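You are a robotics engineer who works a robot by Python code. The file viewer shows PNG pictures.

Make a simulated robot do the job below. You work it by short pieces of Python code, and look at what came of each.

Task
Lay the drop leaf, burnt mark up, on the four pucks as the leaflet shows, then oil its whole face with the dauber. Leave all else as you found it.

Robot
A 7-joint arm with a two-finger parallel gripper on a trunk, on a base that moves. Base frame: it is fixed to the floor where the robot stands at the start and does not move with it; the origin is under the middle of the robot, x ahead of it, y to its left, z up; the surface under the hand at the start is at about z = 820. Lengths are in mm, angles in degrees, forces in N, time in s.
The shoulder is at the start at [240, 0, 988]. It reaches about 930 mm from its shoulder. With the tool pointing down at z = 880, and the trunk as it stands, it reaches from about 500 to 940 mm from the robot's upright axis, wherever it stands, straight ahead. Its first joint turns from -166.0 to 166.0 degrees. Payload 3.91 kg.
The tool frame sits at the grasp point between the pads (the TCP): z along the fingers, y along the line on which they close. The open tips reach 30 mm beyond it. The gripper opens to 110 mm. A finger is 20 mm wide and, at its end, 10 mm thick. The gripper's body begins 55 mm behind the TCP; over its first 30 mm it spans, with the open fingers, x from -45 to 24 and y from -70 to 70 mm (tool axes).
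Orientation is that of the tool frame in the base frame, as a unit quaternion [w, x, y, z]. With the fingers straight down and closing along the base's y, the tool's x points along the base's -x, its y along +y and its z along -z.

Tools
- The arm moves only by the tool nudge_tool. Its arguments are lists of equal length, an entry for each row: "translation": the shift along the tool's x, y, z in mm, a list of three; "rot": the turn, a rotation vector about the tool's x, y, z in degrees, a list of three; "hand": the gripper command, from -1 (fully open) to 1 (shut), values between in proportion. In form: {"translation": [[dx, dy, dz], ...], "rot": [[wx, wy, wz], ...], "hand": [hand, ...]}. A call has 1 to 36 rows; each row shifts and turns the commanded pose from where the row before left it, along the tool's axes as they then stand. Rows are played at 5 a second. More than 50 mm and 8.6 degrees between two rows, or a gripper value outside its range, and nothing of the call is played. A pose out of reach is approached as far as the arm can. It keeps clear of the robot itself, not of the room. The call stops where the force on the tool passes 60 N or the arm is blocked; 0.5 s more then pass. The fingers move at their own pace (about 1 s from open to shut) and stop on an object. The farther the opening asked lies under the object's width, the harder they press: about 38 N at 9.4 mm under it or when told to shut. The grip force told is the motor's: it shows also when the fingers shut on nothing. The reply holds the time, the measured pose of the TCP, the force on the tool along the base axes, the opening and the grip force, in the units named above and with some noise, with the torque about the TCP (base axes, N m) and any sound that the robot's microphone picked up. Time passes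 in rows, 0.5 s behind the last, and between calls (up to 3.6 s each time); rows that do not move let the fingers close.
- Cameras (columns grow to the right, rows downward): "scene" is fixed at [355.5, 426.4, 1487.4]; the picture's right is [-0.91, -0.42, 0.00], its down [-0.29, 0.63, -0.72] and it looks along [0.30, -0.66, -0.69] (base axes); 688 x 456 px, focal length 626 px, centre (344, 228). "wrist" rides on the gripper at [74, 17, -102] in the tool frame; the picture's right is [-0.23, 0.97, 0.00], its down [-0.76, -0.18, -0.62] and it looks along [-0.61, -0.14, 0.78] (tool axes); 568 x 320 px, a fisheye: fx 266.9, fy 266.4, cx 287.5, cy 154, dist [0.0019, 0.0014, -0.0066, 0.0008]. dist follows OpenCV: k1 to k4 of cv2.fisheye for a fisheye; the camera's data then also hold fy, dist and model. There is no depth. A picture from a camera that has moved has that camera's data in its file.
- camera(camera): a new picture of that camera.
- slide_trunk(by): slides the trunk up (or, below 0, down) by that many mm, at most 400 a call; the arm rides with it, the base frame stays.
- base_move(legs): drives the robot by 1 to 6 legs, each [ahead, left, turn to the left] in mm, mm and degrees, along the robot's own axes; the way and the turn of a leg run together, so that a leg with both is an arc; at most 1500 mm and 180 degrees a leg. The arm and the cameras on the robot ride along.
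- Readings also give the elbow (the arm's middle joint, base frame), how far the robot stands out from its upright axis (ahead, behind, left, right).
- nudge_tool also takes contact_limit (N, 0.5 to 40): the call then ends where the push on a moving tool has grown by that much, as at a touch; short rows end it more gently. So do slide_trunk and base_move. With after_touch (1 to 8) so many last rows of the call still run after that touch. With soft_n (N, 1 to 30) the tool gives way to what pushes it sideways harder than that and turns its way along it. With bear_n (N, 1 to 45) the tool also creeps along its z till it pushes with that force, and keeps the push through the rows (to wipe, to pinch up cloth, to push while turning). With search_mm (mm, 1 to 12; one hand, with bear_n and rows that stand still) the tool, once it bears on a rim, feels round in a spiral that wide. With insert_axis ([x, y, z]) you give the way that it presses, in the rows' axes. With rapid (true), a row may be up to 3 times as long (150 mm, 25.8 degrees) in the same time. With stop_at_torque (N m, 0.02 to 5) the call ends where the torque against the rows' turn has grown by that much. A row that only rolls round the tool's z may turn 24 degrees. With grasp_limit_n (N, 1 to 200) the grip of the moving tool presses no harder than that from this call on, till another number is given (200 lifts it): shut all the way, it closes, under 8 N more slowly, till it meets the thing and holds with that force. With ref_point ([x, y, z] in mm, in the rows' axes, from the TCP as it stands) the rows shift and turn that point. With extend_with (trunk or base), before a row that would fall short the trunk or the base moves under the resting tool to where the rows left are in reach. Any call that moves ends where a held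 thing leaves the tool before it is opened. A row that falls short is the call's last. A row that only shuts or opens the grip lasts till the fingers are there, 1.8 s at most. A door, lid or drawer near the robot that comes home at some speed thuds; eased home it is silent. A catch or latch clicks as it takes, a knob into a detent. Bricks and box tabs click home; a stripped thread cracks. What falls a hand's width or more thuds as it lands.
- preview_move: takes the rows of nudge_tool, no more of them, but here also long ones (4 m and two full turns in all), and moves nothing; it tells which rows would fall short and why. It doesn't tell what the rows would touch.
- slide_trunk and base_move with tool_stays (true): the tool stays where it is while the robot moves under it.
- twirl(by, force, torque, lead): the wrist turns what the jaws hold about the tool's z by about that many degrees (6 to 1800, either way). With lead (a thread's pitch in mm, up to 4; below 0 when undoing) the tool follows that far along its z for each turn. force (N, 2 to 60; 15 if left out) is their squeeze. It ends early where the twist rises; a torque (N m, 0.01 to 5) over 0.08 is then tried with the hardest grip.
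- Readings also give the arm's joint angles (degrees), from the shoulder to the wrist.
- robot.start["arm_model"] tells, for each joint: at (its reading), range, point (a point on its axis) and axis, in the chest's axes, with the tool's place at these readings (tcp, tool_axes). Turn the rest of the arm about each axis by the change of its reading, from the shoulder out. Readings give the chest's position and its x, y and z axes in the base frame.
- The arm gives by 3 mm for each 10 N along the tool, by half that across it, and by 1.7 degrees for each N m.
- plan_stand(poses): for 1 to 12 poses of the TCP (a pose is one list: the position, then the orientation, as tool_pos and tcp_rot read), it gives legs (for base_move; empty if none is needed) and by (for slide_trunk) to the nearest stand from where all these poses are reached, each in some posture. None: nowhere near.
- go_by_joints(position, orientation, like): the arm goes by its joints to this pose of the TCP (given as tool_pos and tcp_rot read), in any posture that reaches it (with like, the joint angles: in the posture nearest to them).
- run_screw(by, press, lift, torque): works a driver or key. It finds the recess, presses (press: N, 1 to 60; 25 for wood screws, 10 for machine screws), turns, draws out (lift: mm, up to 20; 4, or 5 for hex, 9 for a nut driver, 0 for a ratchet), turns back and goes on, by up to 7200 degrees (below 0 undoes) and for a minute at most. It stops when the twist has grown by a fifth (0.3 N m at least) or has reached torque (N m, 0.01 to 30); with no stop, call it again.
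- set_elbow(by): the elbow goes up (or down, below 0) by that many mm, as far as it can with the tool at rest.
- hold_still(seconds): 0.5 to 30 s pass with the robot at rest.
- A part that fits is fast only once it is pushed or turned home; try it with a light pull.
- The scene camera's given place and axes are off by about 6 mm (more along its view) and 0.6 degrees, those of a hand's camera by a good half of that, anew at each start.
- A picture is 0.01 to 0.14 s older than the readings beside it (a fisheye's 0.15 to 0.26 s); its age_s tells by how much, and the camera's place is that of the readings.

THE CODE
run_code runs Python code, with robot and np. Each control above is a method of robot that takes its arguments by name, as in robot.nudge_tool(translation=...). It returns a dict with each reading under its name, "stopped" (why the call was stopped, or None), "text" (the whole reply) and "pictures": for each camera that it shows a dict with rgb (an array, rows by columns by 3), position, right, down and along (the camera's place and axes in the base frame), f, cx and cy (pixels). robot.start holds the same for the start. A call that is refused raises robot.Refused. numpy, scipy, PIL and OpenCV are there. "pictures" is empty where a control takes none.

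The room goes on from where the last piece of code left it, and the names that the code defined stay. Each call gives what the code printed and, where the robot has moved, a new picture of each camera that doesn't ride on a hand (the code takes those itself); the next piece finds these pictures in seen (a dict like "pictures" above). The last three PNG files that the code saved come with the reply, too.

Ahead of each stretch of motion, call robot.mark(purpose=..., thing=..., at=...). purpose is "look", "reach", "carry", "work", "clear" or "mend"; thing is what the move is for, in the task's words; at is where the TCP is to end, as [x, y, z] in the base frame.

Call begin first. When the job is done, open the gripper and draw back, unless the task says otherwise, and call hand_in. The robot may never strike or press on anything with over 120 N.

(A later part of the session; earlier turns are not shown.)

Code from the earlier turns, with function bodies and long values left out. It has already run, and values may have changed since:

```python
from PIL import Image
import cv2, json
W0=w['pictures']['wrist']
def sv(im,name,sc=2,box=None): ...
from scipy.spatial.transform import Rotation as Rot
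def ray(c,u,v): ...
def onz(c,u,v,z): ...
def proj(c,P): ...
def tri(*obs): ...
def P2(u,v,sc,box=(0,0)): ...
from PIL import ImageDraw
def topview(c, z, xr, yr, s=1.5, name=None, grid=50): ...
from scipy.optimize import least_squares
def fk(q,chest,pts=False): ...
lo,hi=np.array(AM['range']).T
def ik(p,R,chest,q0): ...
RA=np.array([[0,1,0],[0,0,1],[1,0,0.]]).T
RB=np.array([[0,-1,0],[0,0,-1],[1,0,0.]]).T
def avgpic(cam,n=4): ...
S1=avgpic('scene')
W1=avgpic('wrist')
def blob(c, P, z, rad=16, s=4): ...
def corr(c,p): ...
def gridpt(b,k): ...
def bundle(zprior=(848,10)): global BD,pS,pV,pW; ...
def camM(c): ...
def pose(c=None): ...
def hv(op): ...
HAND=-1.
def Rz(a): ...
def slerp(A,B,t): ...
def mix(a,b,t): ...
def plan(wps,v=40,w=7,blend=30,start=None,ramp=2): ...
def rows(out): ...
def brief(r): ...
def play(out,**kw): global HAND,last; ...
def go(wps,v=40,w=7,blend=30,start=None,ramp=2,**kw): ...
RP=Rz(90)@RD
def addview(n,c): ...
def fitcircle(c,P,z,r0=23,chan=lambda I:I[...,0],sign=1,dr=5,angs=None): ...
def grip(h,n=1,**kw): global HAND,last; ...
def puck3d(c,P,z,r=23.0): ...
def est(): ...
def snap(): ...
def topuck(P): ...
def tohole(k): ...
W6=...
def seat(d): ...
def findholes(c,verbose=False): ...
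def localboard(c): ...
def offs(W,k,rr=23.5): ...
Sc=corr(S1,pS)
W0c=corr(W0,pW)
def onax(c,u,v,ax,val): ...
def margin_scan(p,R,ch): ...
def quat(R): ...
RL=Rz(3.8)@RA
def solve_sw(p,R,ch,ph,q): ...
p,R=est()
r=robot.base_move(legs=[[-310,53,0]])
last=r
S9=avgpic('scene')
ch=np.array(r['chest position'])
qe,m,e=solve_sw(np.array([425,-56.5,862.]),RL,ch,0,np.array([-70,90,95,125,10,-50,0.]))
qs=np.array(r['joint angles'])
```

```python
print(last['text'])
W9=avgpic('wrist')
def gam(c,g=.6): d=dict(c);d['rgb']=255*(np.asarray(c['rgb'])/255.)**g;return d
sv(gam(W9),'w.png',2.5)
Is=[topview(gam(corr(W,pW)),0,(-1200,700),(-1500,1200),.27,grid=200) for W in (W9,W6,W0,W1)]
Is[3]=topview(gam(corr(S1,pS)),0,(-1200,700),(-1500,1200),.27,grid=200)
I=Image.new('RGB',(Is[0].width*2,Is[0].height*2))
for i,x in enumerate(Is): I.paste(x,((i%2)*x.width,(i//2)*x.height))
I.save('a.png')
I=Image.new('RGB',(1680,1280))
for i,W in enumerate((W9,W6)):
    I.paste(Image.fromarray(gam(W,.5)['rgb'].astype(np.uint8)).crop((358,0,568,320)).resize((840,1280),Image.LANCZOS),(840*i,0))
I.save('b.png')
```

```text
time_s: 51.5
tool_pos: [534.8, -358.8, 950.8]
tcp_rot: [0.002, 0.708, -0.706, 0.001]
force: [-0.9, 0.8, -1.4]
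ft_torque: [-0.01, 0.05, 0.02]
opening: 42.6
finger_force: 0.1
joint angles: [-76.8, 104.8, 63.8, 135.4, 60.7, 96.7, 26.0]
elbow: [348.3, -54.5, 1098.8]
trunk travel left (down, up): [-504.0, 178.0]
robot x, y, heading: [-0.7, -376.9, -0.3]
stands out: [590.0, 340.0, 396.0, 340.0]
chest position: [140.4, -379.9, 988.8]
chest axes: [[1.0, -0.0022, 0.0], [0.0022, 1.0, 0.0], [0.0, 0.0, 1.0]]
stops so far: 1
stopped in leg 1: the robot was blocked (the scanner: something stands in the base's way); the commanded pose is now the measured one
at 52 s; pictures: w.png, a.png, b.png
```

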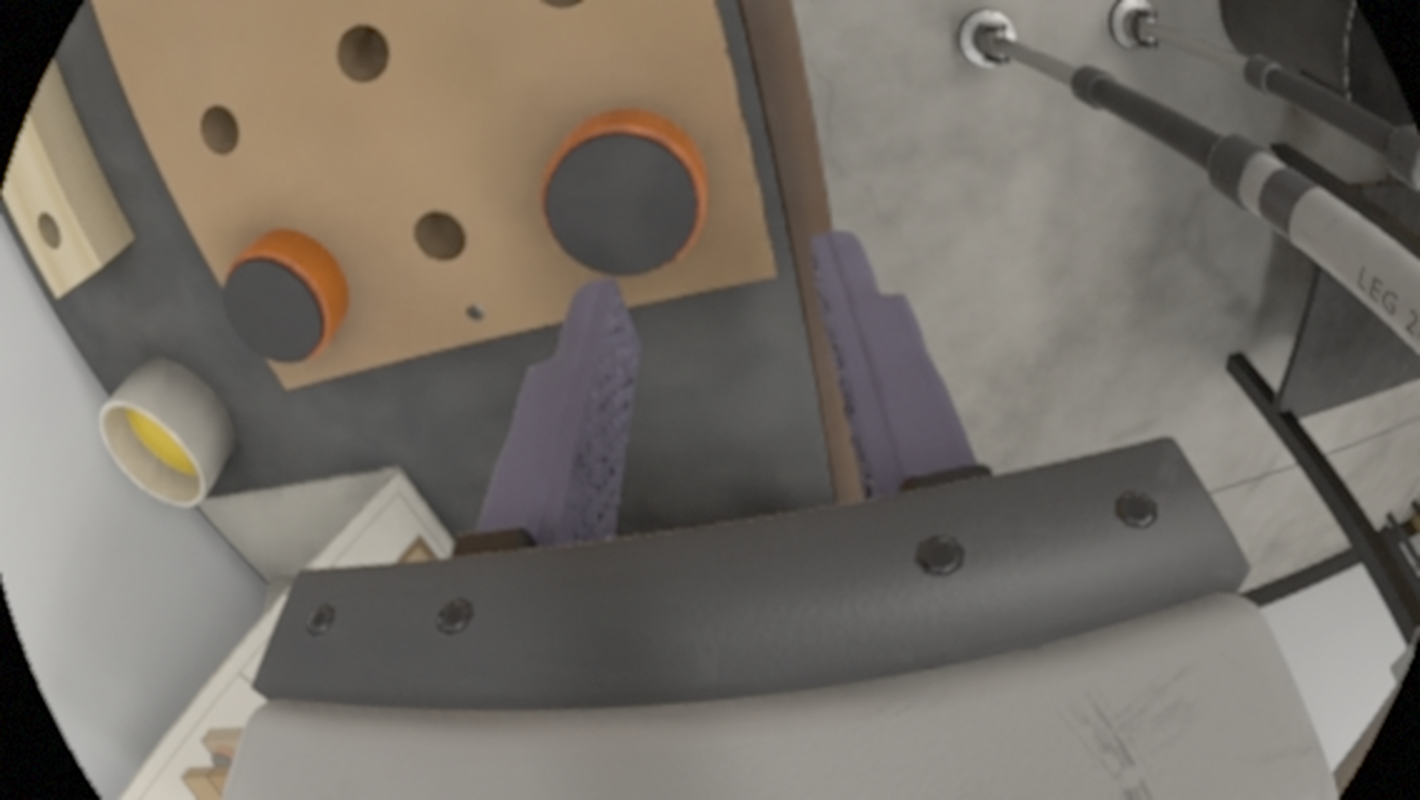

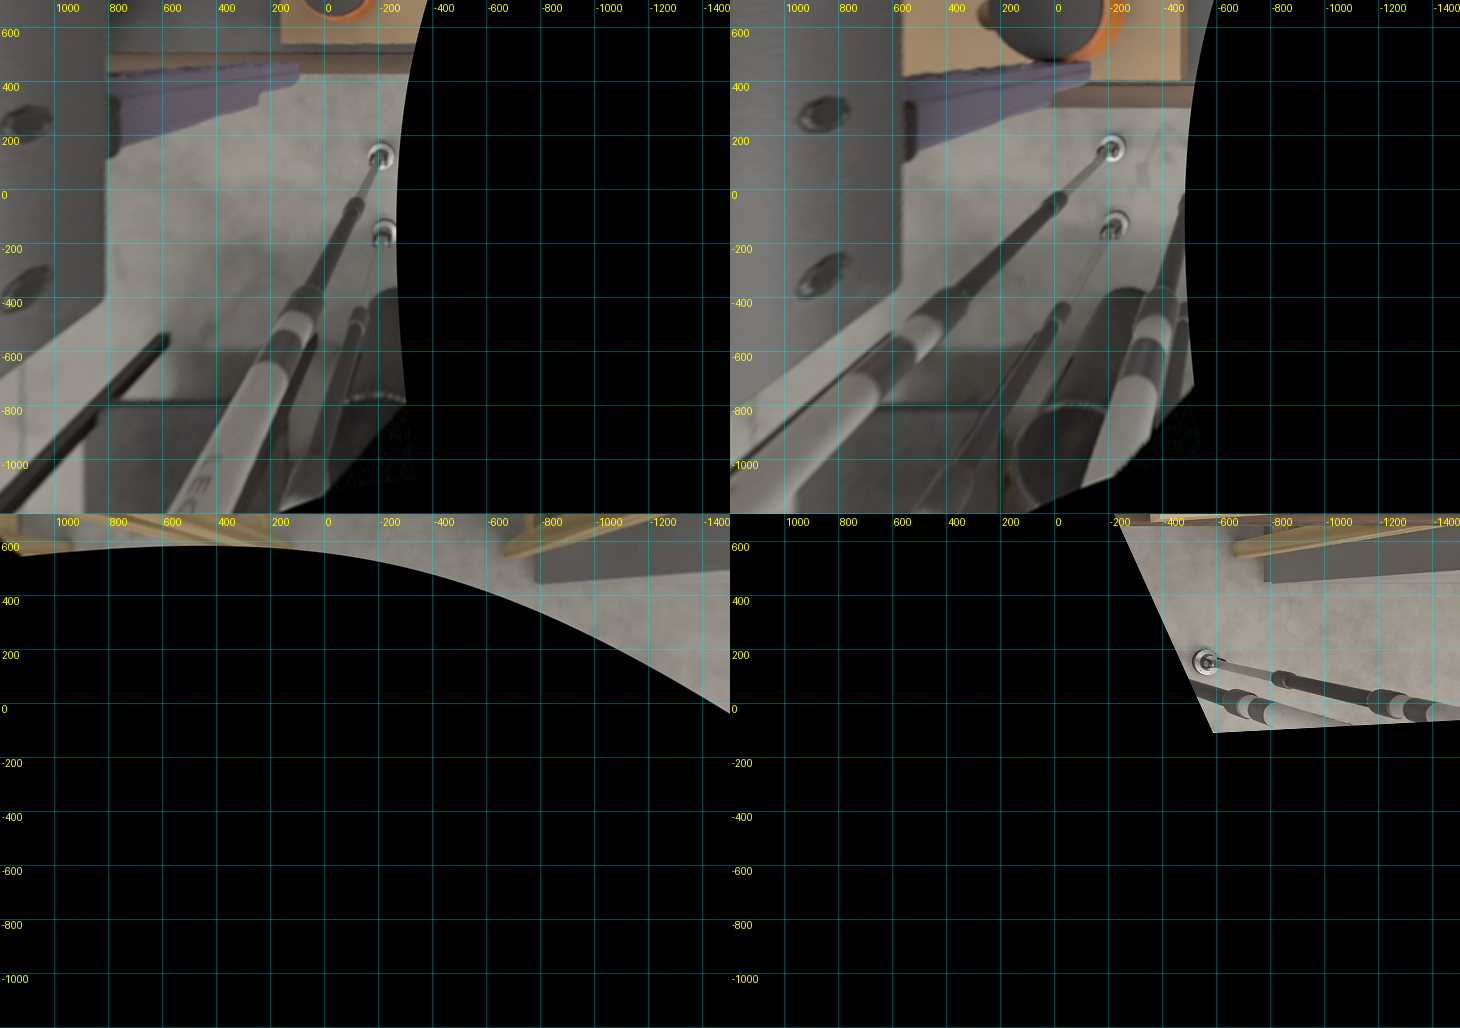

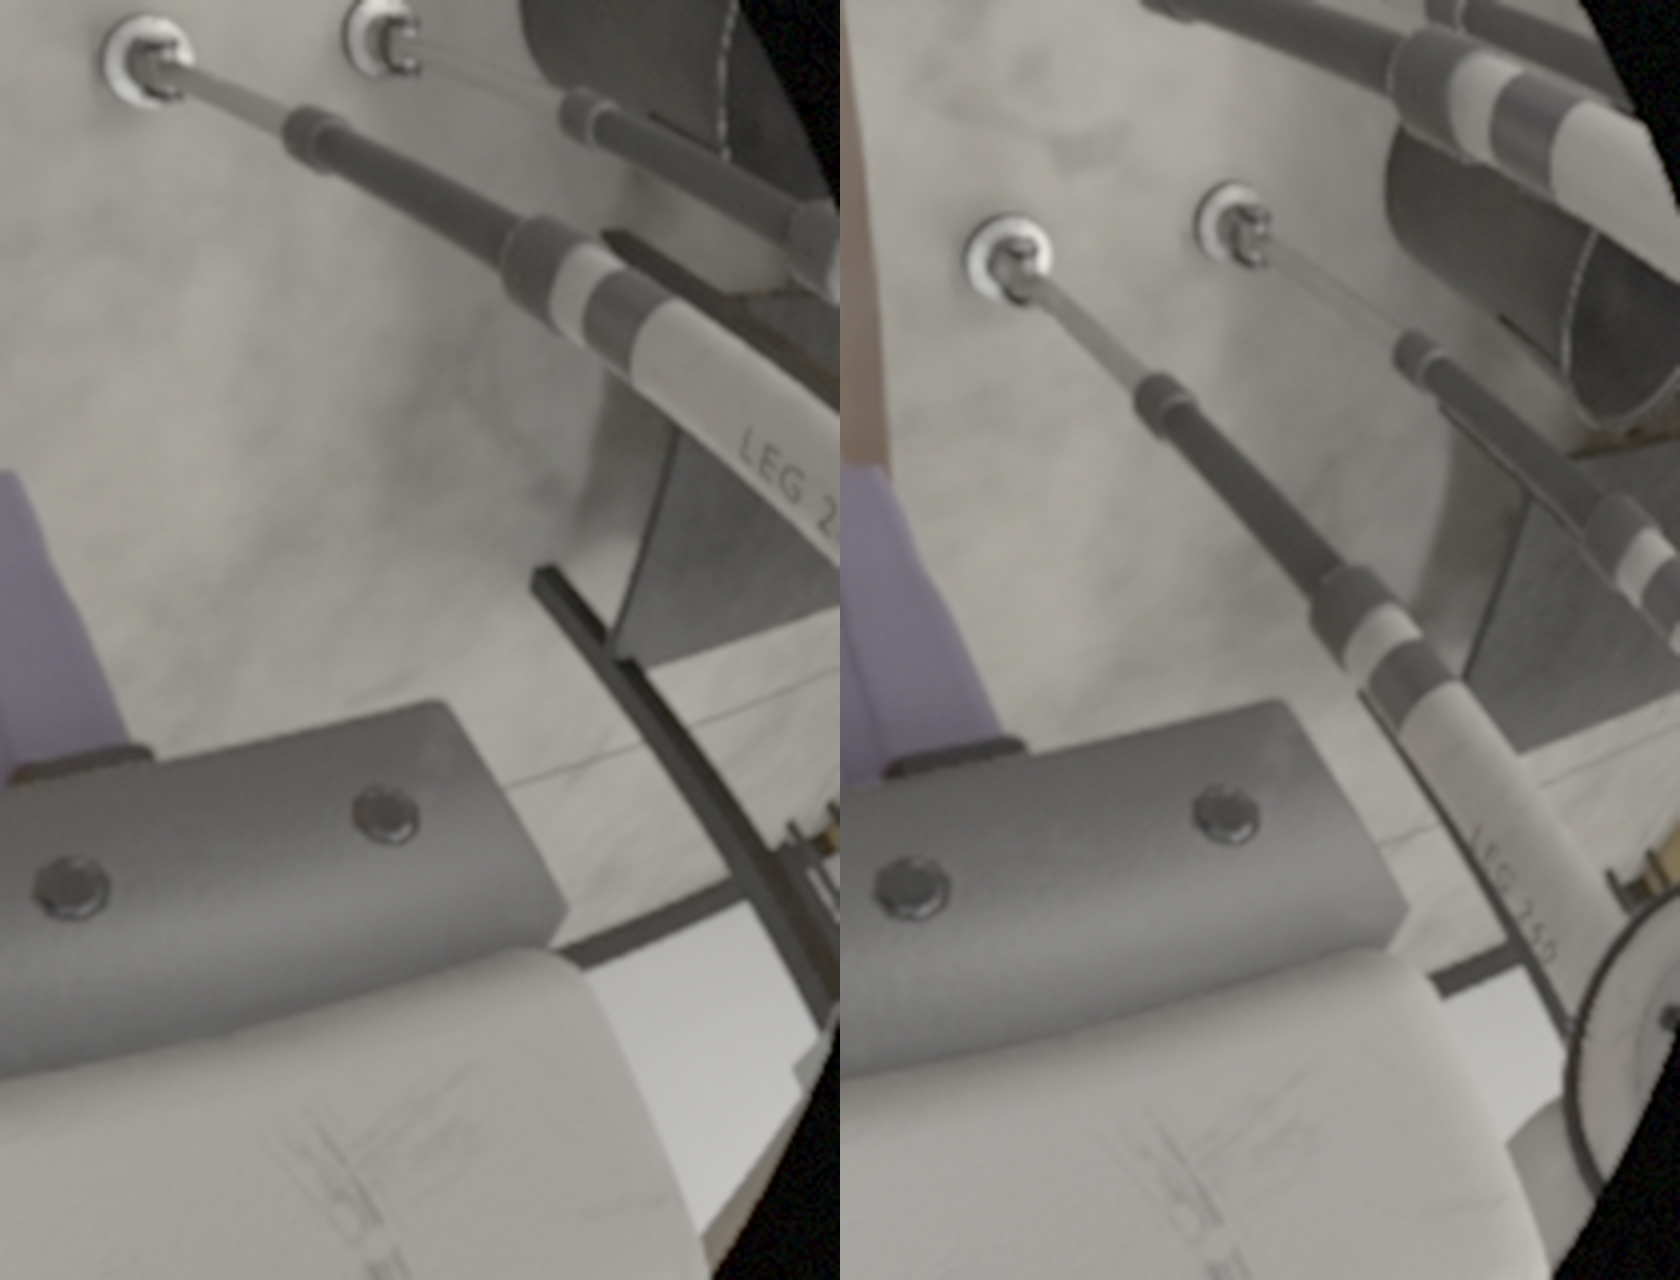

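```python
def rel(p,R,b):  # the same pose as seen from the present stand
    M=Rz(-b[2]);return (M@(np.array(p,float)-[b[0],b[1],0])+[0,-379,0]),M@R
ch=np.array([140,-379,988.8])
LP=[((430,-56,862),RL),((530,-50,862),RL),((545,-280,915),RA),((564,-470,900),RA),((485,-470,884),RA)]
for b in [(10,-520,100),(10,-480,105)]:
    print(b,robot.plan_stand(poses=[rel(p,R,b)[0].tolist()+quat(rel(p,R,b)[1]) for p,R in LP])['text'])
    for p,R in LP: print('  ',p,*solve_sw(*rel(p,R,b),ch,0,np.array([30,90,95,125,10,-50,0.])))
    qe,_,_=solve_sw(*rel(*LP[0],b),ch,0,np.array([0,90,95,125,10,-50,0.]))
    qstay,_,_=solve_sw(*rel((535,-359,950),RP,b),ch,0,np.array([50,100,80,90,70,95,10.]))
    for qs in (qstay,np.array(last['joint angles'])):
        print('  from',qs)
        for t in np.linspace(0,1,9):
            T,Rt,P=fk(qs+(qe-qs)*t,ch,1);w=lambda T:Rz(b[2])@(T-[0,-379,0])+[b[0],b[1],0]
            print('     path',w(T),np.round(Rz(b[2])@Rt[:,2],2).tolist(),'elbow',w(P[3]))
print('bin',[onz(corr(W6,pW),*P2(u-840,v,4,(358,0)),0) for u,v in [(1395,140),(1385,195),(1392,235),(1420,268)]])
```

```text
(10, -520, 100) legs: []
by: 0.0
   (430, -56, 862) [ -7.1  81.7 109.1 131.9  32.4 -32.3 -15.7] 15 0.0
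   (530, -50, 862) [  8.9  81.3 104.4 116.6  28.3 -32.6 -16.4] 30 0.0
   (545, -280, 915) [ 35.   85.1 100.1 128.   12.5 -64.   -5.5] 19 0.0
   (564, -470, 900) [ 67.   83.9  99.9 115.9  10.5 -84.   -6.2] 31 0.0
   (485, -470, 884) [ 65.9  83.1 104.6 128.2  13.8 -95.8  -7. ] 19 0.0
  from [ 66.2 102.3  79.4  80.4  79.4 102.3  41.1]
     path [ 535. -359.  950.] [-0.0, -0.0, -1.0] elbow [ 278.7 -117.7 1071.9]
     path [ 539.2 -343.3  906.5] [0.06, -0.23, -0.97] elbow [ 251.3  -68.  1053.8]
     path [ 537.  -328.1  876.8] [0.14, -0.45, -0.88] elbow [ 215.2  -23.5 1035.6]
     path [ 532.1 -309.3  861.7] [0.28, -0.62, -0.73] elbow [ 171.6   14.1 1017.2]
     path [ 526.2 -281.9  858.8] [0.45, -0.71, -0.54] elbow [121.8  43.7 998.8]
     path [ 518.1 -241.7  863.5] [0.65, -0.68, -0.34] elbow [ 67.5  64.1 980.3]
     path [ 503.2 -187.6  869.4] [0.83, -0.53, -0.16] elbow [ 10.4  74.6 961.9]
     path [ 475.6 -123.   870.3] [0.96, -0.26, -0.04] elbow [-47.5  74.8 943.6]
     path [430. -56. 862.] [1.0, 0.07, 0.0] elbow [-104.3   64.9  925.4]
  from [-76.8 104.8  63.8 135.4  60.7  96.7  26. ]
     path [-104.1    1.5  950.3] [0.0, -0.0, -1.0] elbow [-373.4 -232.8 1095.8]
     path [-10.5  22.8 928.8] [0.31, -0.02, -0.95] elbow [-367.  -179.1 1075.2]
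     path [ 82.1  27.1 922.3] [0.57, -0.08, -0.82] elbow [-351.1 -127.  1054.2]
     path [166.7  20.5 925.7] [0.76, -0.16, -0.63] elbow [-326.1  -78.3 1032.9]
     path [240.3   8.9 932. ] [0.89, -0.21, -0.41] elbow [-292.9  -34.6 1011.4]
     path [302.9  -4.  933.9] [0.95, -0.21, -0.21] elbow [-252.7    2.7  989.8]
     path [355.5 -17.7 924.8] [0.99, -0.15, -0.07] elbow [-206.7   32.2  968.2]
     path [398.5 -34.1 901. ] [1.0, -0.05, 0.0] elbow [-156.7   53.1  946.7]
     path [430. -56. 862.] [1.0, 0.07, 0.0] elbow [-104.3   64.9  925.4]
(10, -480, 105) legs: []
by: 0.0
   (430, -56, 862) [  4.5  81.7 109.4 132.7  29.6 -39.5 -13.1] 14 0.0
   (530, -50, 862) [ 19.6  81.3 104.4 116.5  25.8 -38.  -14.3] 31 0.0
   (545, -280, 915) [ 47.2  85.   99.4 124.   11.5 -67.1  -5.4] 23 0.0
   (564, -470, 900) [ 78.4  83.8  98.8 109.    9.5 -83.4  -6.3] 32 0.0
   (485, -470, 884) [ 77.1  82.9 102.9 121.6  12.2 -95.3  -7.2] 20 0.0
  from [ 78.1 102.4  80.6  73.2  80.6 102.4  41.7]
     path [ 535. -359.  950.] [-0.0, -0.0, -1.0] elbow [ 276.  -120.6 1071.9]
     path [ 542.5 -346.8  906.1] [0.07, -0.24, -0.97] elbow [ 254.6  -67.8 1053.8]
     path [ 541.7 -334.5  876.7] [0.15, -0.47, -0.87] elbow [ 223.9  -19.2 1035.6]
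     path [ 536.8 -317.6  862.6] [0.28, -0.65, -0.71] elbow [ 184.9   23.5 1017.2]
     path [ 530.4 -290.6  861.4] [0.44, -0.74, -0.51] elbow [138.7  58.9 998.8]
     path [ 521.7 -249.4  867.5] [0.64, -0.71, -0.3] elbow [ 86.9  85.6 980.3]
     path [ 506.3 -192.9  873.6] [0.83, -0.55, -0.12] elbow [ 31.3 102.7 961.9]
     path [ 477.6 -125.3  873.1] [0.96, -0.27, -0.02] elbow [-26.4 109.7 943.6]
     path [430. -56. 862.] [1.0, 0.07, 0.0] elbow [-84.1 106.5 925.4]
  from [-76.8 104.8  63.8 135.4  60.7  96.7  26. ]
     path [-149.1   29.6  950.3] [0.0, -0.0, -1.0] elbow [-397.  -227.3 1095.8]
     path [-46.5  59.1 929.4] [0.32, 0.0, -0.95] elbow [-393.2 -164.6 1075.2]
     path [ 56.   66.3 925.3] [0.6, -0.06, -0.8] elbow [-377.  -103.3 1054.2]
     path [149.4  58.4 931.9] [0.79, -0.14, -0.59] elbow [-348.8  -46.1 1032.9]
     path [229.8  42.7 940.9] [0.91, -0.2, -0.36] elbow [-309.8    4.6 1011.4]
     path [297.5  23.9 943.8] [0.97, -0.2, -0.16] elbow [-261.6   46.6  989.8]
     path [354.    2.7 933.4] [0.99, -0.14, -0.02] elbow [-206.3   78.3  968.2]
     path [399.  -23.1 905.9] [1.0, -0.05, 0.03] elbow [-146.3   98.5  946.7]
     path [430. -56. 862.] [1.0, 0.07, 0.0] elbow [-84.1 106.5 925.4]
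bin [array([-375.4, -318.5,    0. ]), array([-365.5, -249. ,    0. ]), array([-384.8, -196.1,    0. ]), array([-443.6, -148.3,    0. ])]
at 52 s; pictures: scene
```

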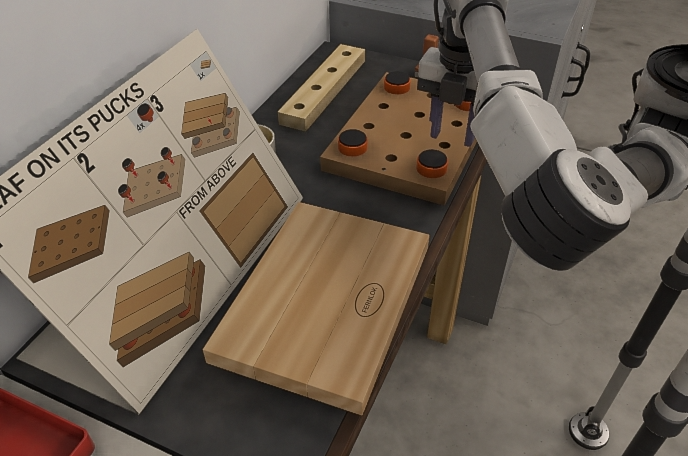

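```python
b=(40,-502,107);print(robot.plan_stand(poses=[rel(p,R,b)[0].tolist()+quat(rel(p,R,b)[1]) for p,R in LP])['text'])
def arcleg(d,th):
    h=np.radians(th)/2;c=1/np.tan(h);return [float(h*(c*d[0]+d[1])),float(h*(-d[0]+c*d[1])),th]
robot.mark(purpose='reach',thing='drop leaf',at=[530,-50,862])
r=robot.base_move(legs=[arcleg((40,-125),48)]);last=r;print(r['text'])
```

```text
legs: [[75.0, 75.0, 0.0]]
by: 0.0
time_s: 54.2
tool_pos: [380.9, -94.7, 951.4]
tcp_rot: [0.0, 0.934, -0.357, 0.001]
force: [-0.1, 0.0, 0.4]
ft_torque: [-0.01, -0.02, -0.01]
opening: 42.6
finger_force: 0.1
joint angles: [-76.8, 104.8, 63.7, 135.4, 60.7, 96.7, 26.0]
elbow: [35.6, -26.8, 1095.0]
trunk travel left (down, up): [-504.0, 178.0]
robot x, y, heading: [39.0, -508.8, 47.8]
stands out: [590.0, 340.0, 396.0, 340.0]
chest position: [133.9, -401.1, 988.3]
chest axes: [[0.6711, 0.7414, 0.0002], [-0.7414, 0.6711, 0.0], [-0.0002, -0.0001, 1.0]]
stops so far: 1
at 54 s; pictures: scene
```

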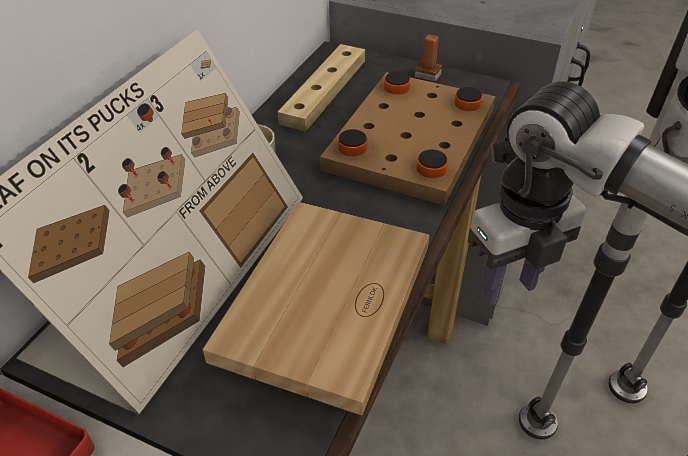

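```python
S10=avgpic('scene');W10=avgpic('wrist')
def basenow(r):
    A=np.array(r['chest axes']);th=np.degrees(np.arctan2(A[0][1],A[0][0]));c=np.array(r['chest position'])-Rz(th)@[140,0,0];return (c[0],c[1],th)
bn=basenow(last);print(bn)
def relnow(p,R,b):
    M=Rz(bn[2]-b[2]);return (M@(np.array(p,float)-[b[0],b[1],0])+[bn[0],bn[1],0]).tolist()+quat(M@R)
LP2=LP+[((470,-470,884),RA),((545,-390,915),RA)]
for b in [(39,-505,107),(20,-505,103),(10,-510,102),(-10,-530,98)]:
    print(b,[robot.plan_stand(poses=[relnow(p,R,b)])['legs'] for p,R in LP2])
sv(S10,'s.png',2);sv(gam(W10),'w.png',2.5)
```

```text
(np.float64(39.948309773911646), np.float64(-504.8934482694411), np.float64(47.849254851281835))
(39, -505, 107) [[], [], [], [], [[75.0, 75.0, 0.0]], [[75.0, 75.0, 0.0]], []]
(20, -505, 103) [[], [], [], [], [], [], []]
(10, -510, 102) [[], [], [], [], [], [], []]
(-10, -530, 98) [[], [], [], [], [], [], []]
at 54 s; pictures: scene, s.png, w.png
```

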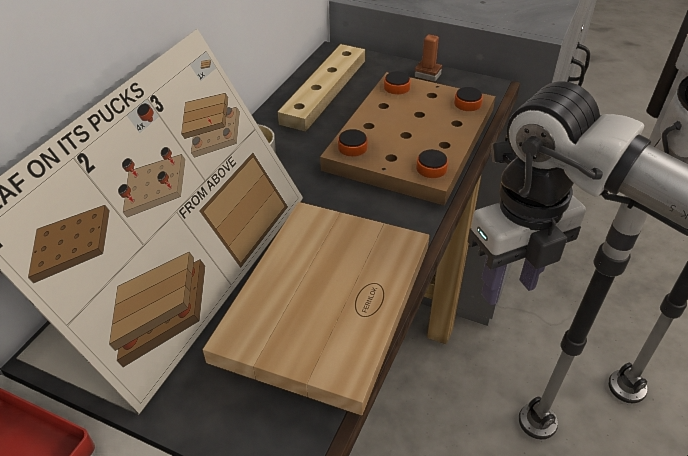

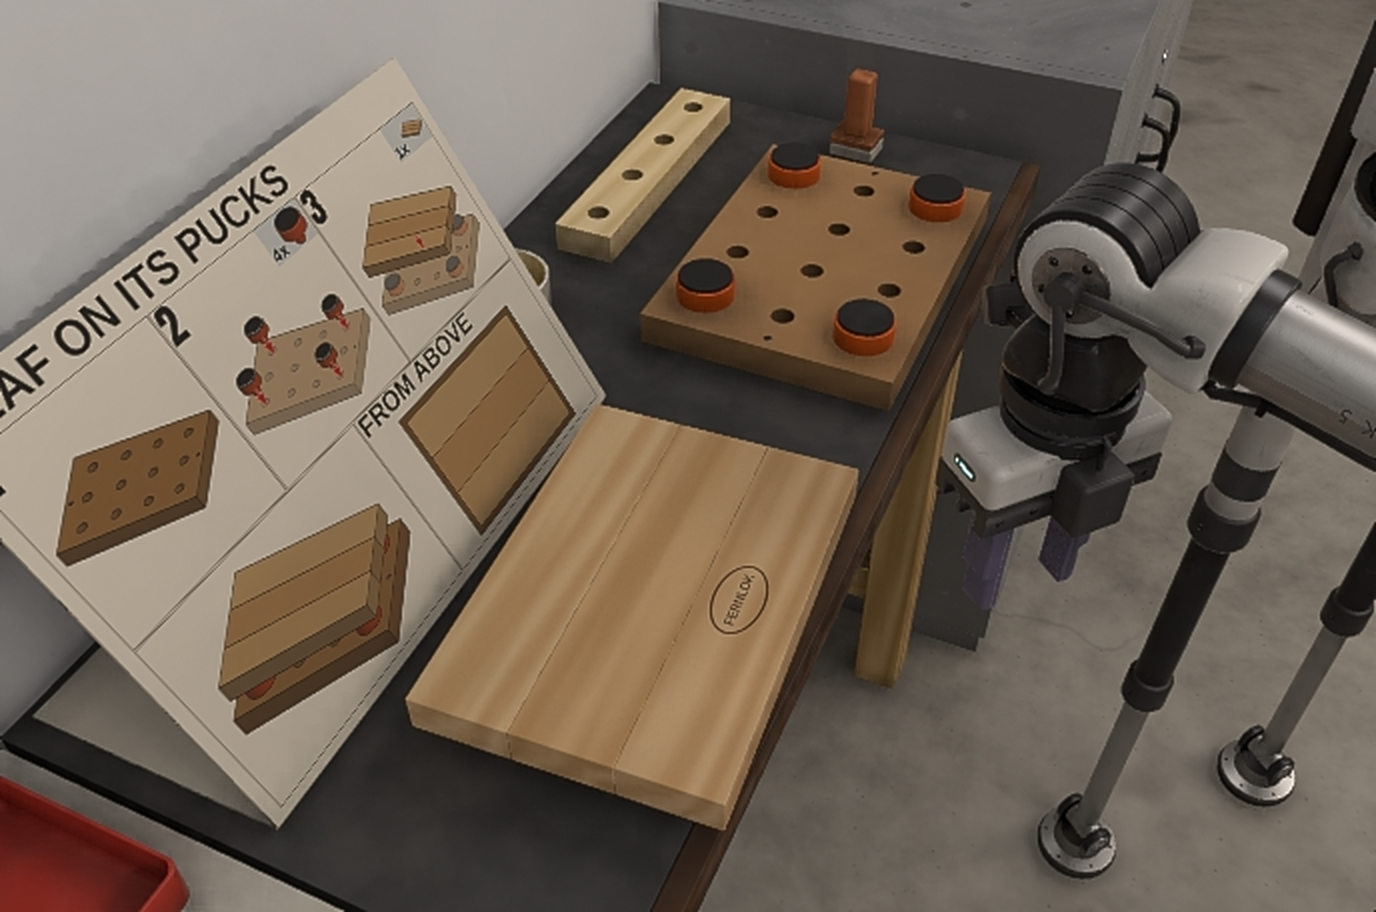

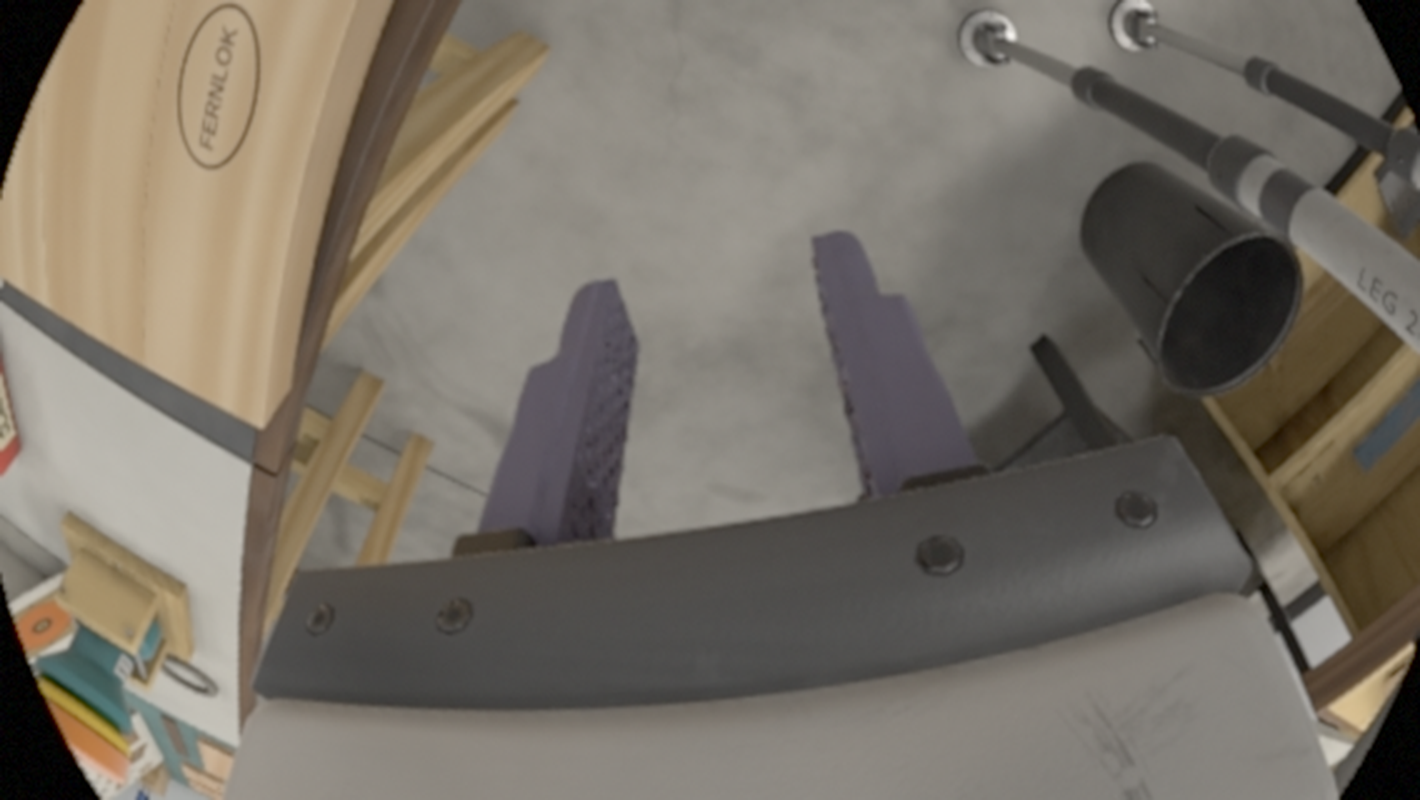

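```python
d=Rz(-bn[2])@np.array([0-bn[0],-515-bn[1],0])
r=robot.base_move(legs=[arcleg(d,float(100-bn[2]))],tool_stays=True);last=r;print(r['text'])
bn=basenow(r);print(bn)
def toch(p,R):
    M=Rz(-bn[2]);return M@(np.array(p,float)-last['chest position']),M@R
def fromch(T): return Rz(bn[2])@T+last['chest position']
def showpath(qs,qe):
    for t in np.linspace(0,1,9):
        T,Rt,P=fk(qs+(qe-qs)*t,np.zeros(3),1);print('   path',fromch(T),'tip',fromch(T+30*Rt[:,2]),'cam',fromch(T+Rt@[100,20,-110]),'elbow',fromch(P[3]))
PRE=np.array([499.7,-51.5,862])-75*RL[:,2]
qe,m,e=solve_sw(*toch(PRE,RL),np.zeros(3),0,np.array([0,90,95,125,10,-50,0.]));print(PRE,qe,m,e)
showpath(np.array(r['joint angles']),qe)
```

```text
time_s: 62.2
tool_pos: [381.2, -94.6, 951.5]
tcp_rot: [0.001, 0.933, -0.36, 0.001]
force: [-0.1, 0.1, -0.2]
ft_torque: [-0.02, 0.01, 0.01]
opening: 42.6
finger_force: 0.1
joint angles: [18.8, 119.5, 86.6, 105.7, 60.5, 85.2, 18.0]
elbow: [38.1, 23.9, 1166.7]
trunk travel left (down, up): [-504.0, 178.0]
robot x, y, heading: [4.8, -515.0, 100.0]
stands out: [603.0, 340.0, 340.0, 508.0]
chest position: [-24.9, -376.4, 989.5]
chest axes: [[-0.174, 0.9847, 0.0002], [-0.9847, -0.174, -0.0001], [-0.0001, -0.0002, 1.0]]
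stops so far: 1
(np.float64(-0.5389048223489041), np.float64(-514.2641978243279), np.float64(100.02092469952898))
[424.9 -56.5 862. ] [ -5.7  81.7 109.2 131.8  31.9 -33.7 -15.2] 15 0.0
   path [381.3 -94.4 950.7] tip [381.2 -94.5 920.7] cam [ 442.2 -176.  1060.9] elbow [  40.2   25.3 1168.5]
   path [ 396.  -114.7  911.1] tip [ 400.1 -121.5  882.2] cam [ 449.6 -160.5 1043.5] elbow [  25.4   43.6 1140.6]
   path [ 410.5 -134.4  886.5] tip [ 419.3 -146.8  860.7] cam [ 452.2 -139.2 1030.6] elbow [   8.7   58.7 1111.5]
   path [ 424.8 -147.9  875.2] tip [ 438.6 -164.   853.9] cam [ 448.7 -111.2 1018.6] elbow [  -9.5   70.3 1081.5]
   path [ 437.5 -150.9  873.2] tip [ 456.4 -168.2  857.6] cam [ 437.9  -77.5 1004. ] elbow [ -28.8   78.3 1050.8]
   path [ 446.4 -141.5  875.6] tip [ 469.9 -157.2  865.7] cam [418.4 -41.3 983.7] elbow [ -48.5   82.4 1019.6]
   path [ 448.8 -120.2  877.3] tip [ 476.  -131.7  872.3] cam [389.9  -7.1 956.2] elbow [-68.3  82.8 988.2]
   path [442.2 -90.2 873.7] tip [471.7 -95.5 872.2] cam [352.7  20.2 921.6] elbow [-87.7  79.4 956.9]
   path [424.9 -56.5 862. ] tip [454.8 -54.5 862. ] cam [308.5  36.  882. ] elbow [-106.    72.3  925.8]
at 62 s; pictures: scene
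```

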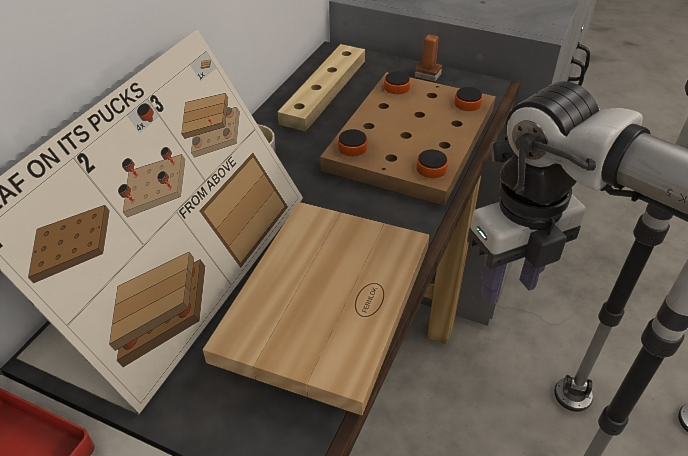

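```python
PRE=np.array([499.7,-51.5,862])-95*RL[:,2]
qe,m,e=solve_sw(*toch(PRE,RL),np.zeros(3),-5,np.array([0,90,95,125,10,-50,0.]));print(PRE,qe,m,e)
robot.mark(purpose='reach',thing='drop leaf',at=[530,-50,862])
r=robot.go_by_joints(position=PRE.tolist(),orientation=[float(x) for x in quat(RL)],like=qe.tolist());last=r;brief(r)
W11=avgpic('wrist');sv(gam(W11),'w.png',2.5);print(est()[0])
```

```text
[404.9 -57.8 862. ] [ -7.5  86.1 112.  134.6  36.7 -35.7 -22. ] 12 0.0
stopped: None {'time_s': 65.5, 'tool_pos': [404.8, -57.7, 861.4], 'tcp_rot': [0.484, 0.483, 0.515, 0.517], 'force': [-0.5, 0.4, 1.1], 'ft_torque': [-0.01, 0.01, 0.01], 'opening': 42.6, 'finger_force': 0.1, 'joint angles': [-7.2, 87.2, 112.8, 134.5, 38.3, -36.3, -24.1], 'elbow': [-116.7, 75.8, 958.2], 'trunk travel left (down, up)': [-504.0, 178.0], 'chest position': [-23.3, -376.8, 990.5], 'stops so far': 1}
[404.5 -58.1 861.1]
at 66 s; pictures: scene, w.png
```

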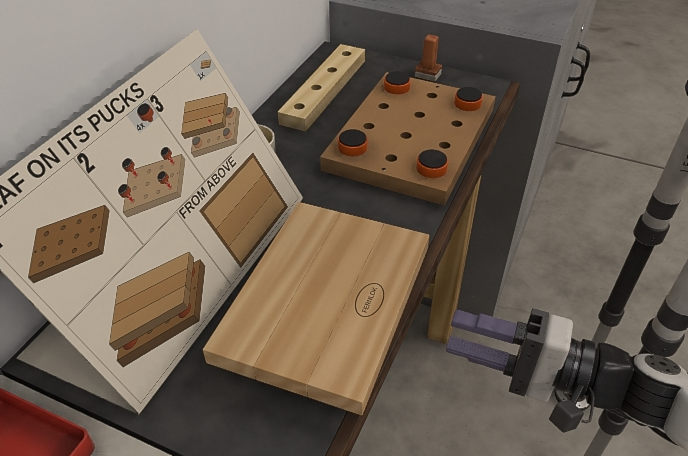

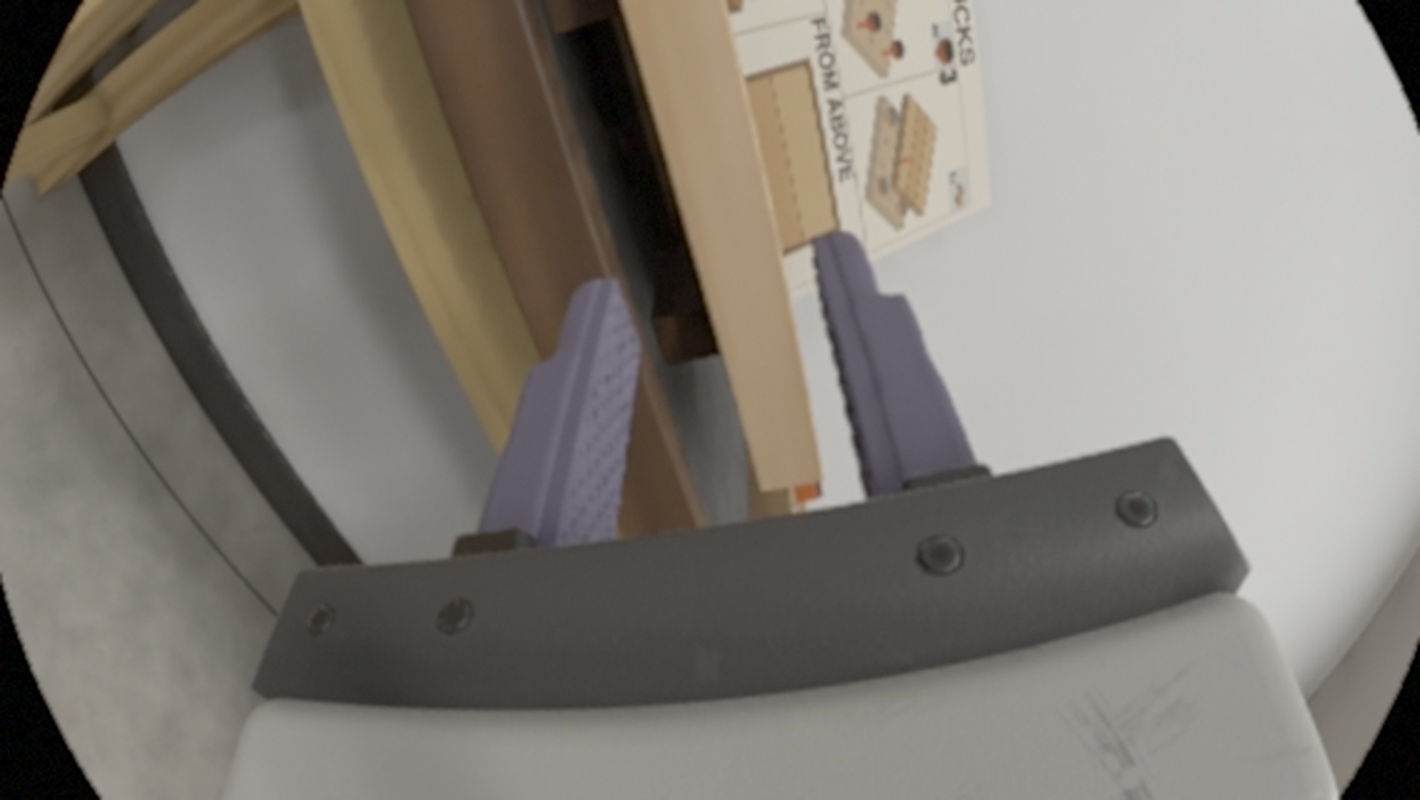

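```python
def planeview(c,O,U,V,ur,vr,s=4,name=None,grid=10):
    us=np.arange(ur[0],ur[1],1/s);vs=np.arange(vr[1],vr[0],-1/s);Vv,Uu=np.meshgrid(vs,us,indexing='ij')
    uv=proj(c,np.array(O)+Uu.reshape(-1,1)*np.array(U)+Vv.reshape(-1,1)*np.array(V)).astype(np.float32)
    I=Image.fromarray(cv2.remap(np.asarray(c['rgb']).astype(np.uint8),uv[:,0].reshape(Uu.shape),uv[:,1].reshape(Uu.shape),cv2.INTER_CUBIC))
    d=ImageDraw.Draw(I,'RGBA')
    for v in range(vr[0],vr[1],grid): d.line([(0,(vr[1]-v)*s),(I.width,(vr[1]-v)*s)],fill=(0,255,255,60));d.text((2,(vr[1]-v)*s),str(v),fill=(255,255,0))
    for u in range(ur[0],ur[1],grid): d.line([((u-ur[0])*s,0),((u-ur[0])*s,I.height)],fill=(0,255,255,60));d.text(((u-ur[0])*s+2,2),str(u),fill=(255,0,0))
    if name:I.save(name)
c=corr(W11,pW)
planeview(gam(c),[499.7,-51.5,0],-RL[:,0],[0,0,1],(-110,170),(790,910),5,'a.png')
print(tri((c,*P2(759,490,2.5)),(Sc,*P2(1189,288,5,(190,190))),(W0c,*P2(150,252,6,(350,20)))))
print(tri((c,*P2(819,482,2.5)),(Sc,*P2(1196,223,5,(190,190))),(W0c,*P2(200,301,6,(350,20)))))
G=np.array([499.7,-51.5,862])+30*RL[:,2]
o=plan([(G,RL),(G+[0,0,55],RL),([545,-300,917],RA),([564,-470,917],RA),([564,-470,884],RA),([485,-470,884],RA)],start=est())
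print(robot.preview_move(**rows(o))['text'])
```

```text
(array([ 509.4, -192.9,  846.9]), [1.2, 0.7, 1.0])
(array([ 508.8, -192.6,  873.5]), [1.8, 1.0, 1.4])
every row is in reach
at 66 s; pictures: scene, a.png
```

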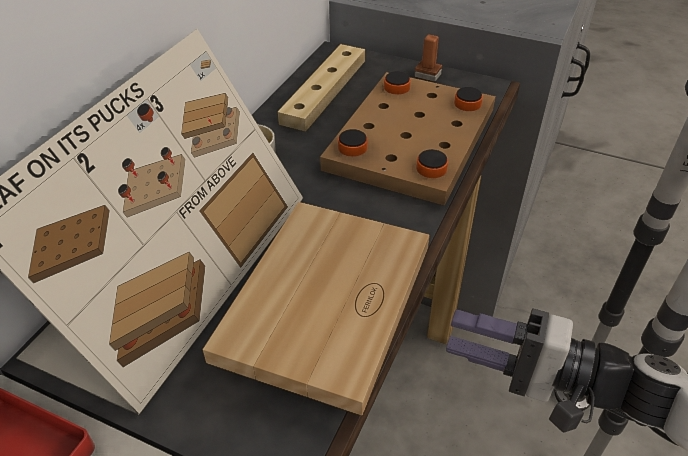

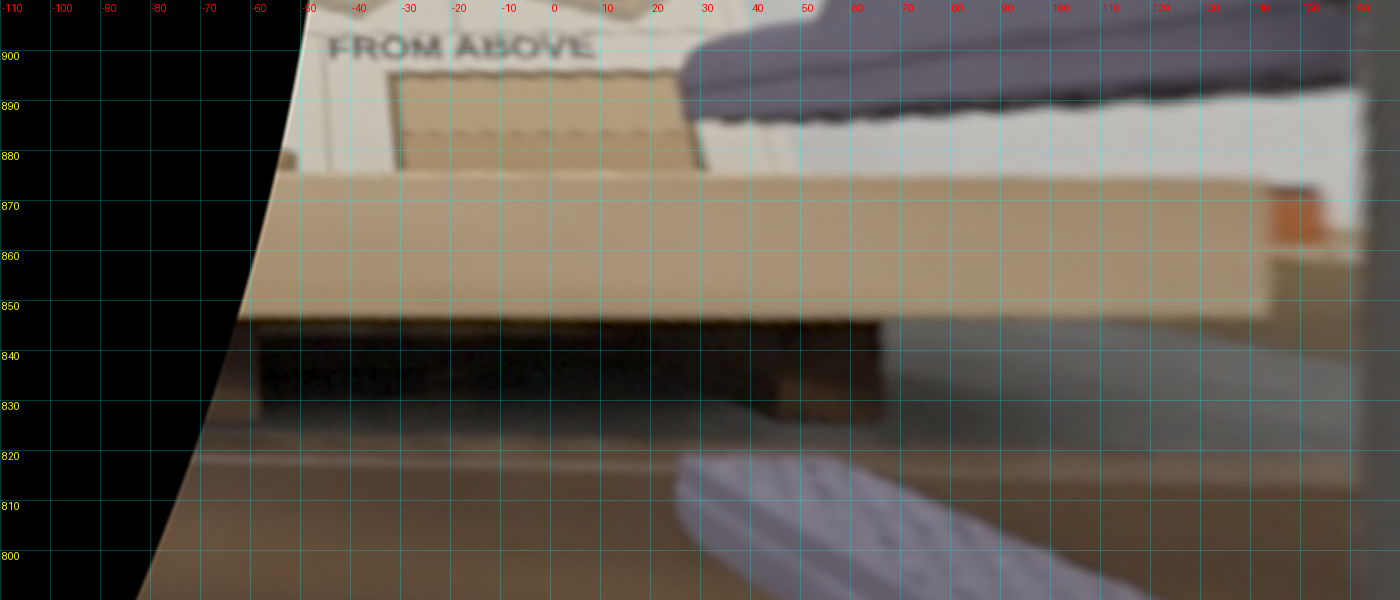

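```python
G=np.array([499.7,-52,861.5])+30*RL[:,2]
robot.mark(purpose='reach',thing='drop leaf',at=G.tolist())
r=go([(G,RL)],v=20,start=est(),ramp=3)
W12=avgpic('wrist');S12=avgpic('scene');c=corr(W12,pW)
planeview(gam(c),[499.7,-51.5,0],-RL[:,0],[0,0,1],(-110,70),(790,910),6,'a.png');sv(S12,'s.png',4,(300,220,560,440))
```

```text
10 rows
stopped: None {'time_s': 68.0, 'tool_pos': [530.3, -49.7, 863.3], 'tcp_rot': [0.48, 0.483, 0.52, 0.516], 'force': [0.0, -0.2, 0.0], 'ft_torque': [0.0, 0.01, 0.03], 'opening': 42.6, 'finger_force': 0.0, 'joint angles': [12.4, 86.4, 107.3, 115.7, 30.1, -36.3, -23.6], 'elbow': [8.3, 81.2, 958.1], "joints allow a turn about the tool's z of": [240.0, -280.0], 'trunk travel left (down, up)': [-504.0, 178.0], 'chest position': [-23.3, -376.9, 990.5], 'stops so far': 1}
  at [530.9 -51.1 864. ] err [ 1.3 -1.1  2.5] [-0.11, 0.3, 0.18]
at 68 s; pictures: scene, a.png, s.png
```

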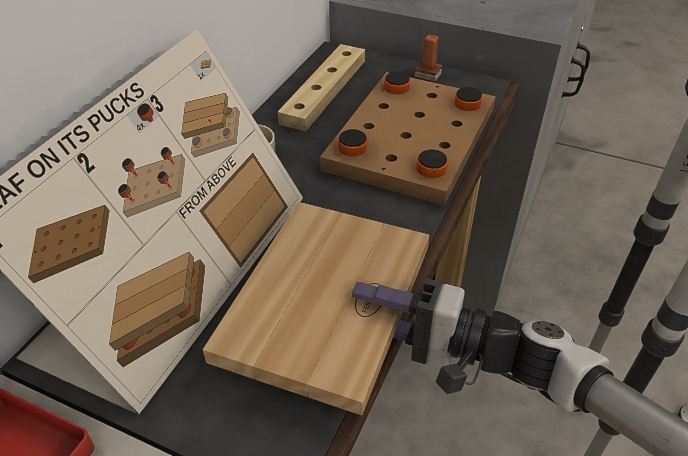

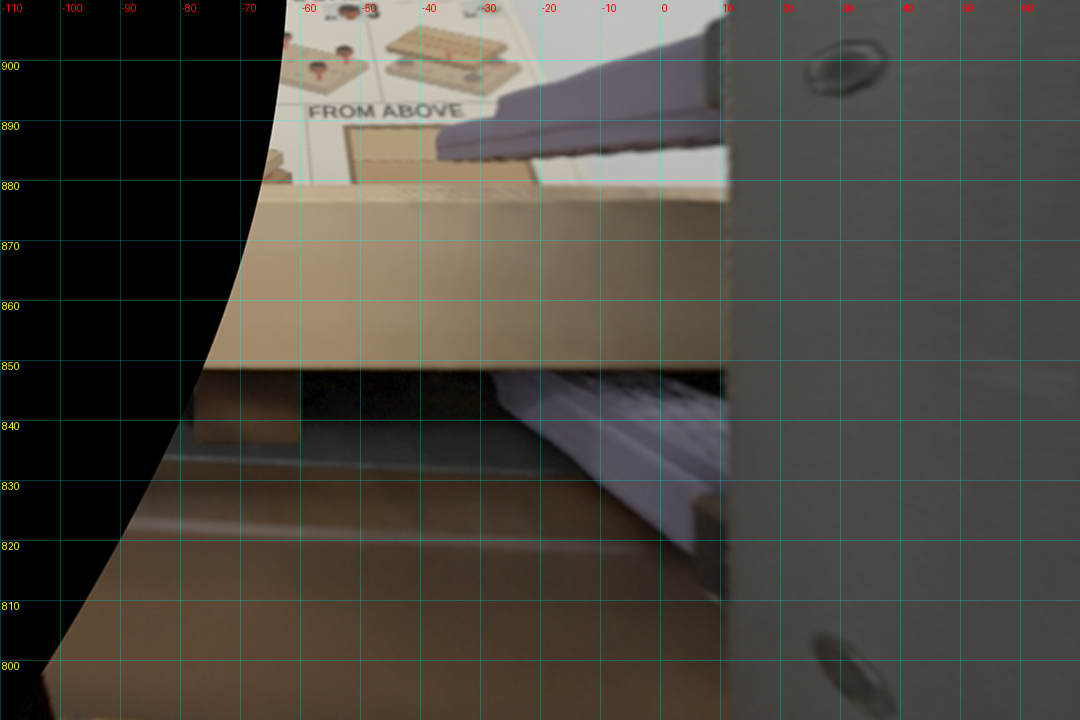

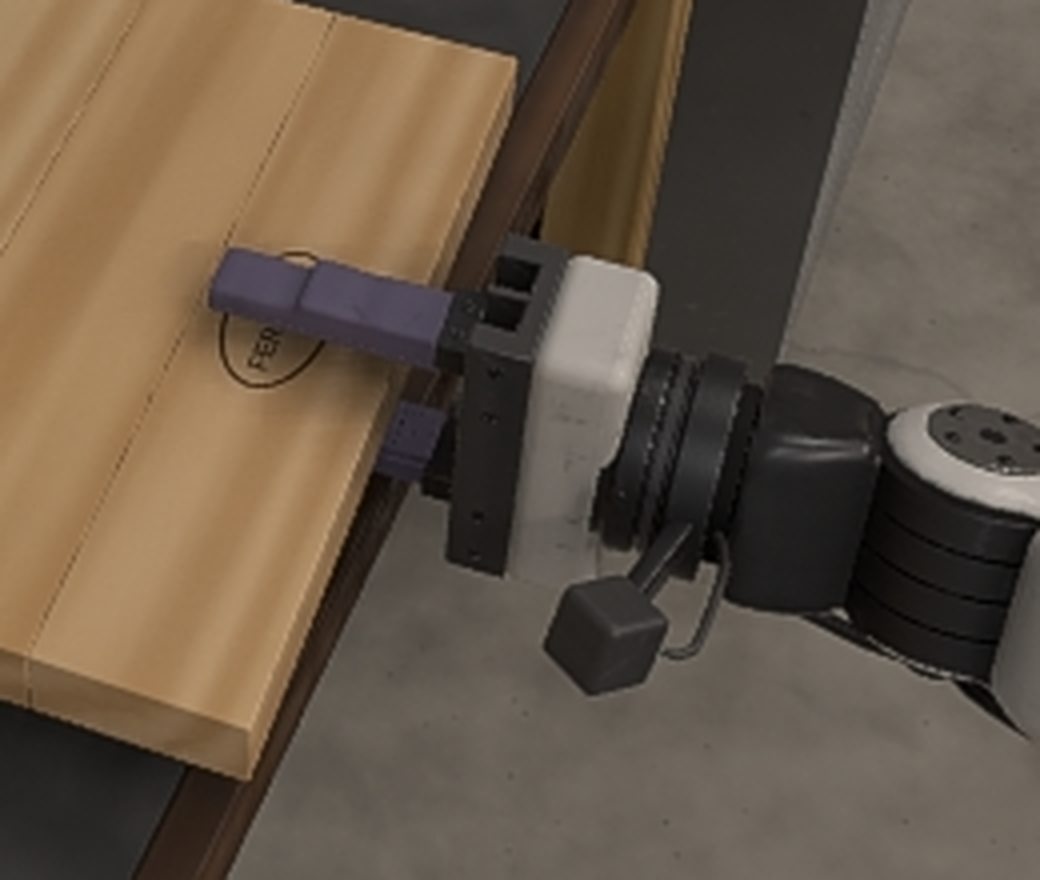

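```python
p,R=est()
play([(p,R,HAND),(p+[0,0,-1],R,1.),(p+[0,0,-1],R,1.)])
p,R=est();PG,RG=p.copy(),R.copy()
if 24<last['opening']<30 and last['finger_force']>30:
    robot.mark(purpose='carry',thing='drop leaf',at=[564,-470,884])
    go([(p+[0,0,48],R)],v=12,start=(p,R))
    W13=avgpic('wrist');S13=avgpic('scene');sv(S13,'s.png',5,(180,160,460,420));sv(gam(W13),'w.png',2)
```

```text
2 rows
stopped: None {'time_s': 69.2, 'tool_pos': [531.3, -49.8, 861.8], 'tcp_rot': [0.482, 0.482, 0.517, 0.518], 'force': [0.8, 0.4, 2.2], 'ft_torque': [0.1, -0.46, 0.25], 'opening': 27.8, 'finger_force': 37.7, 'joint angles': [12.3, 86.0, 107.3, 115.6, 30.7, -36.3, -23.6], 'elbow': [9.2, 79.7, 952.7], "joints allow a turn about the tool's z of": [240.0, -280.0], 'trunk travel left (down, up)': [-504.0, 178.0], 'chest position': [-23.4, -376.9, 990.4], 'stops so far': 1}
  at [530.2 -50.6 861.9] err [-0.4 -0.2 -0.7] [0.1, -0.3, -0.03]
6 rows
stopped: None {'time_s': 71.6, 'tool_pos': [530.4, -49.3, 908.1], 'tcp_rot': [0.48, 0.483, 0.521, 0.514], 'force': [0.0, 0.6, -7.6], 'ft_torque': [-0.03, 0.47, 0.03], 'opening': 27.8, 'finger_force': 37.6, 'joint angles': [12.1, 93.0, 104.4, 117.9, 23.1, -36.6, -23.8], 'elbow': [6.3, 81.6, 998.8], "joints allow a turn about the tool's z of": [240.0, -270.0], 'trunk travel left (down, up)': [-504.0, 178.0], 'chest position': [-23.0, -376.6, 991.0], 'stops so far': 1}
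  at [530.1 -50.7 908. ] err [-0.6 -0.5 -1.9] [-0.23, 0.51, -0.09]
at 72 s; pictures: scene, s.png, w.png
```

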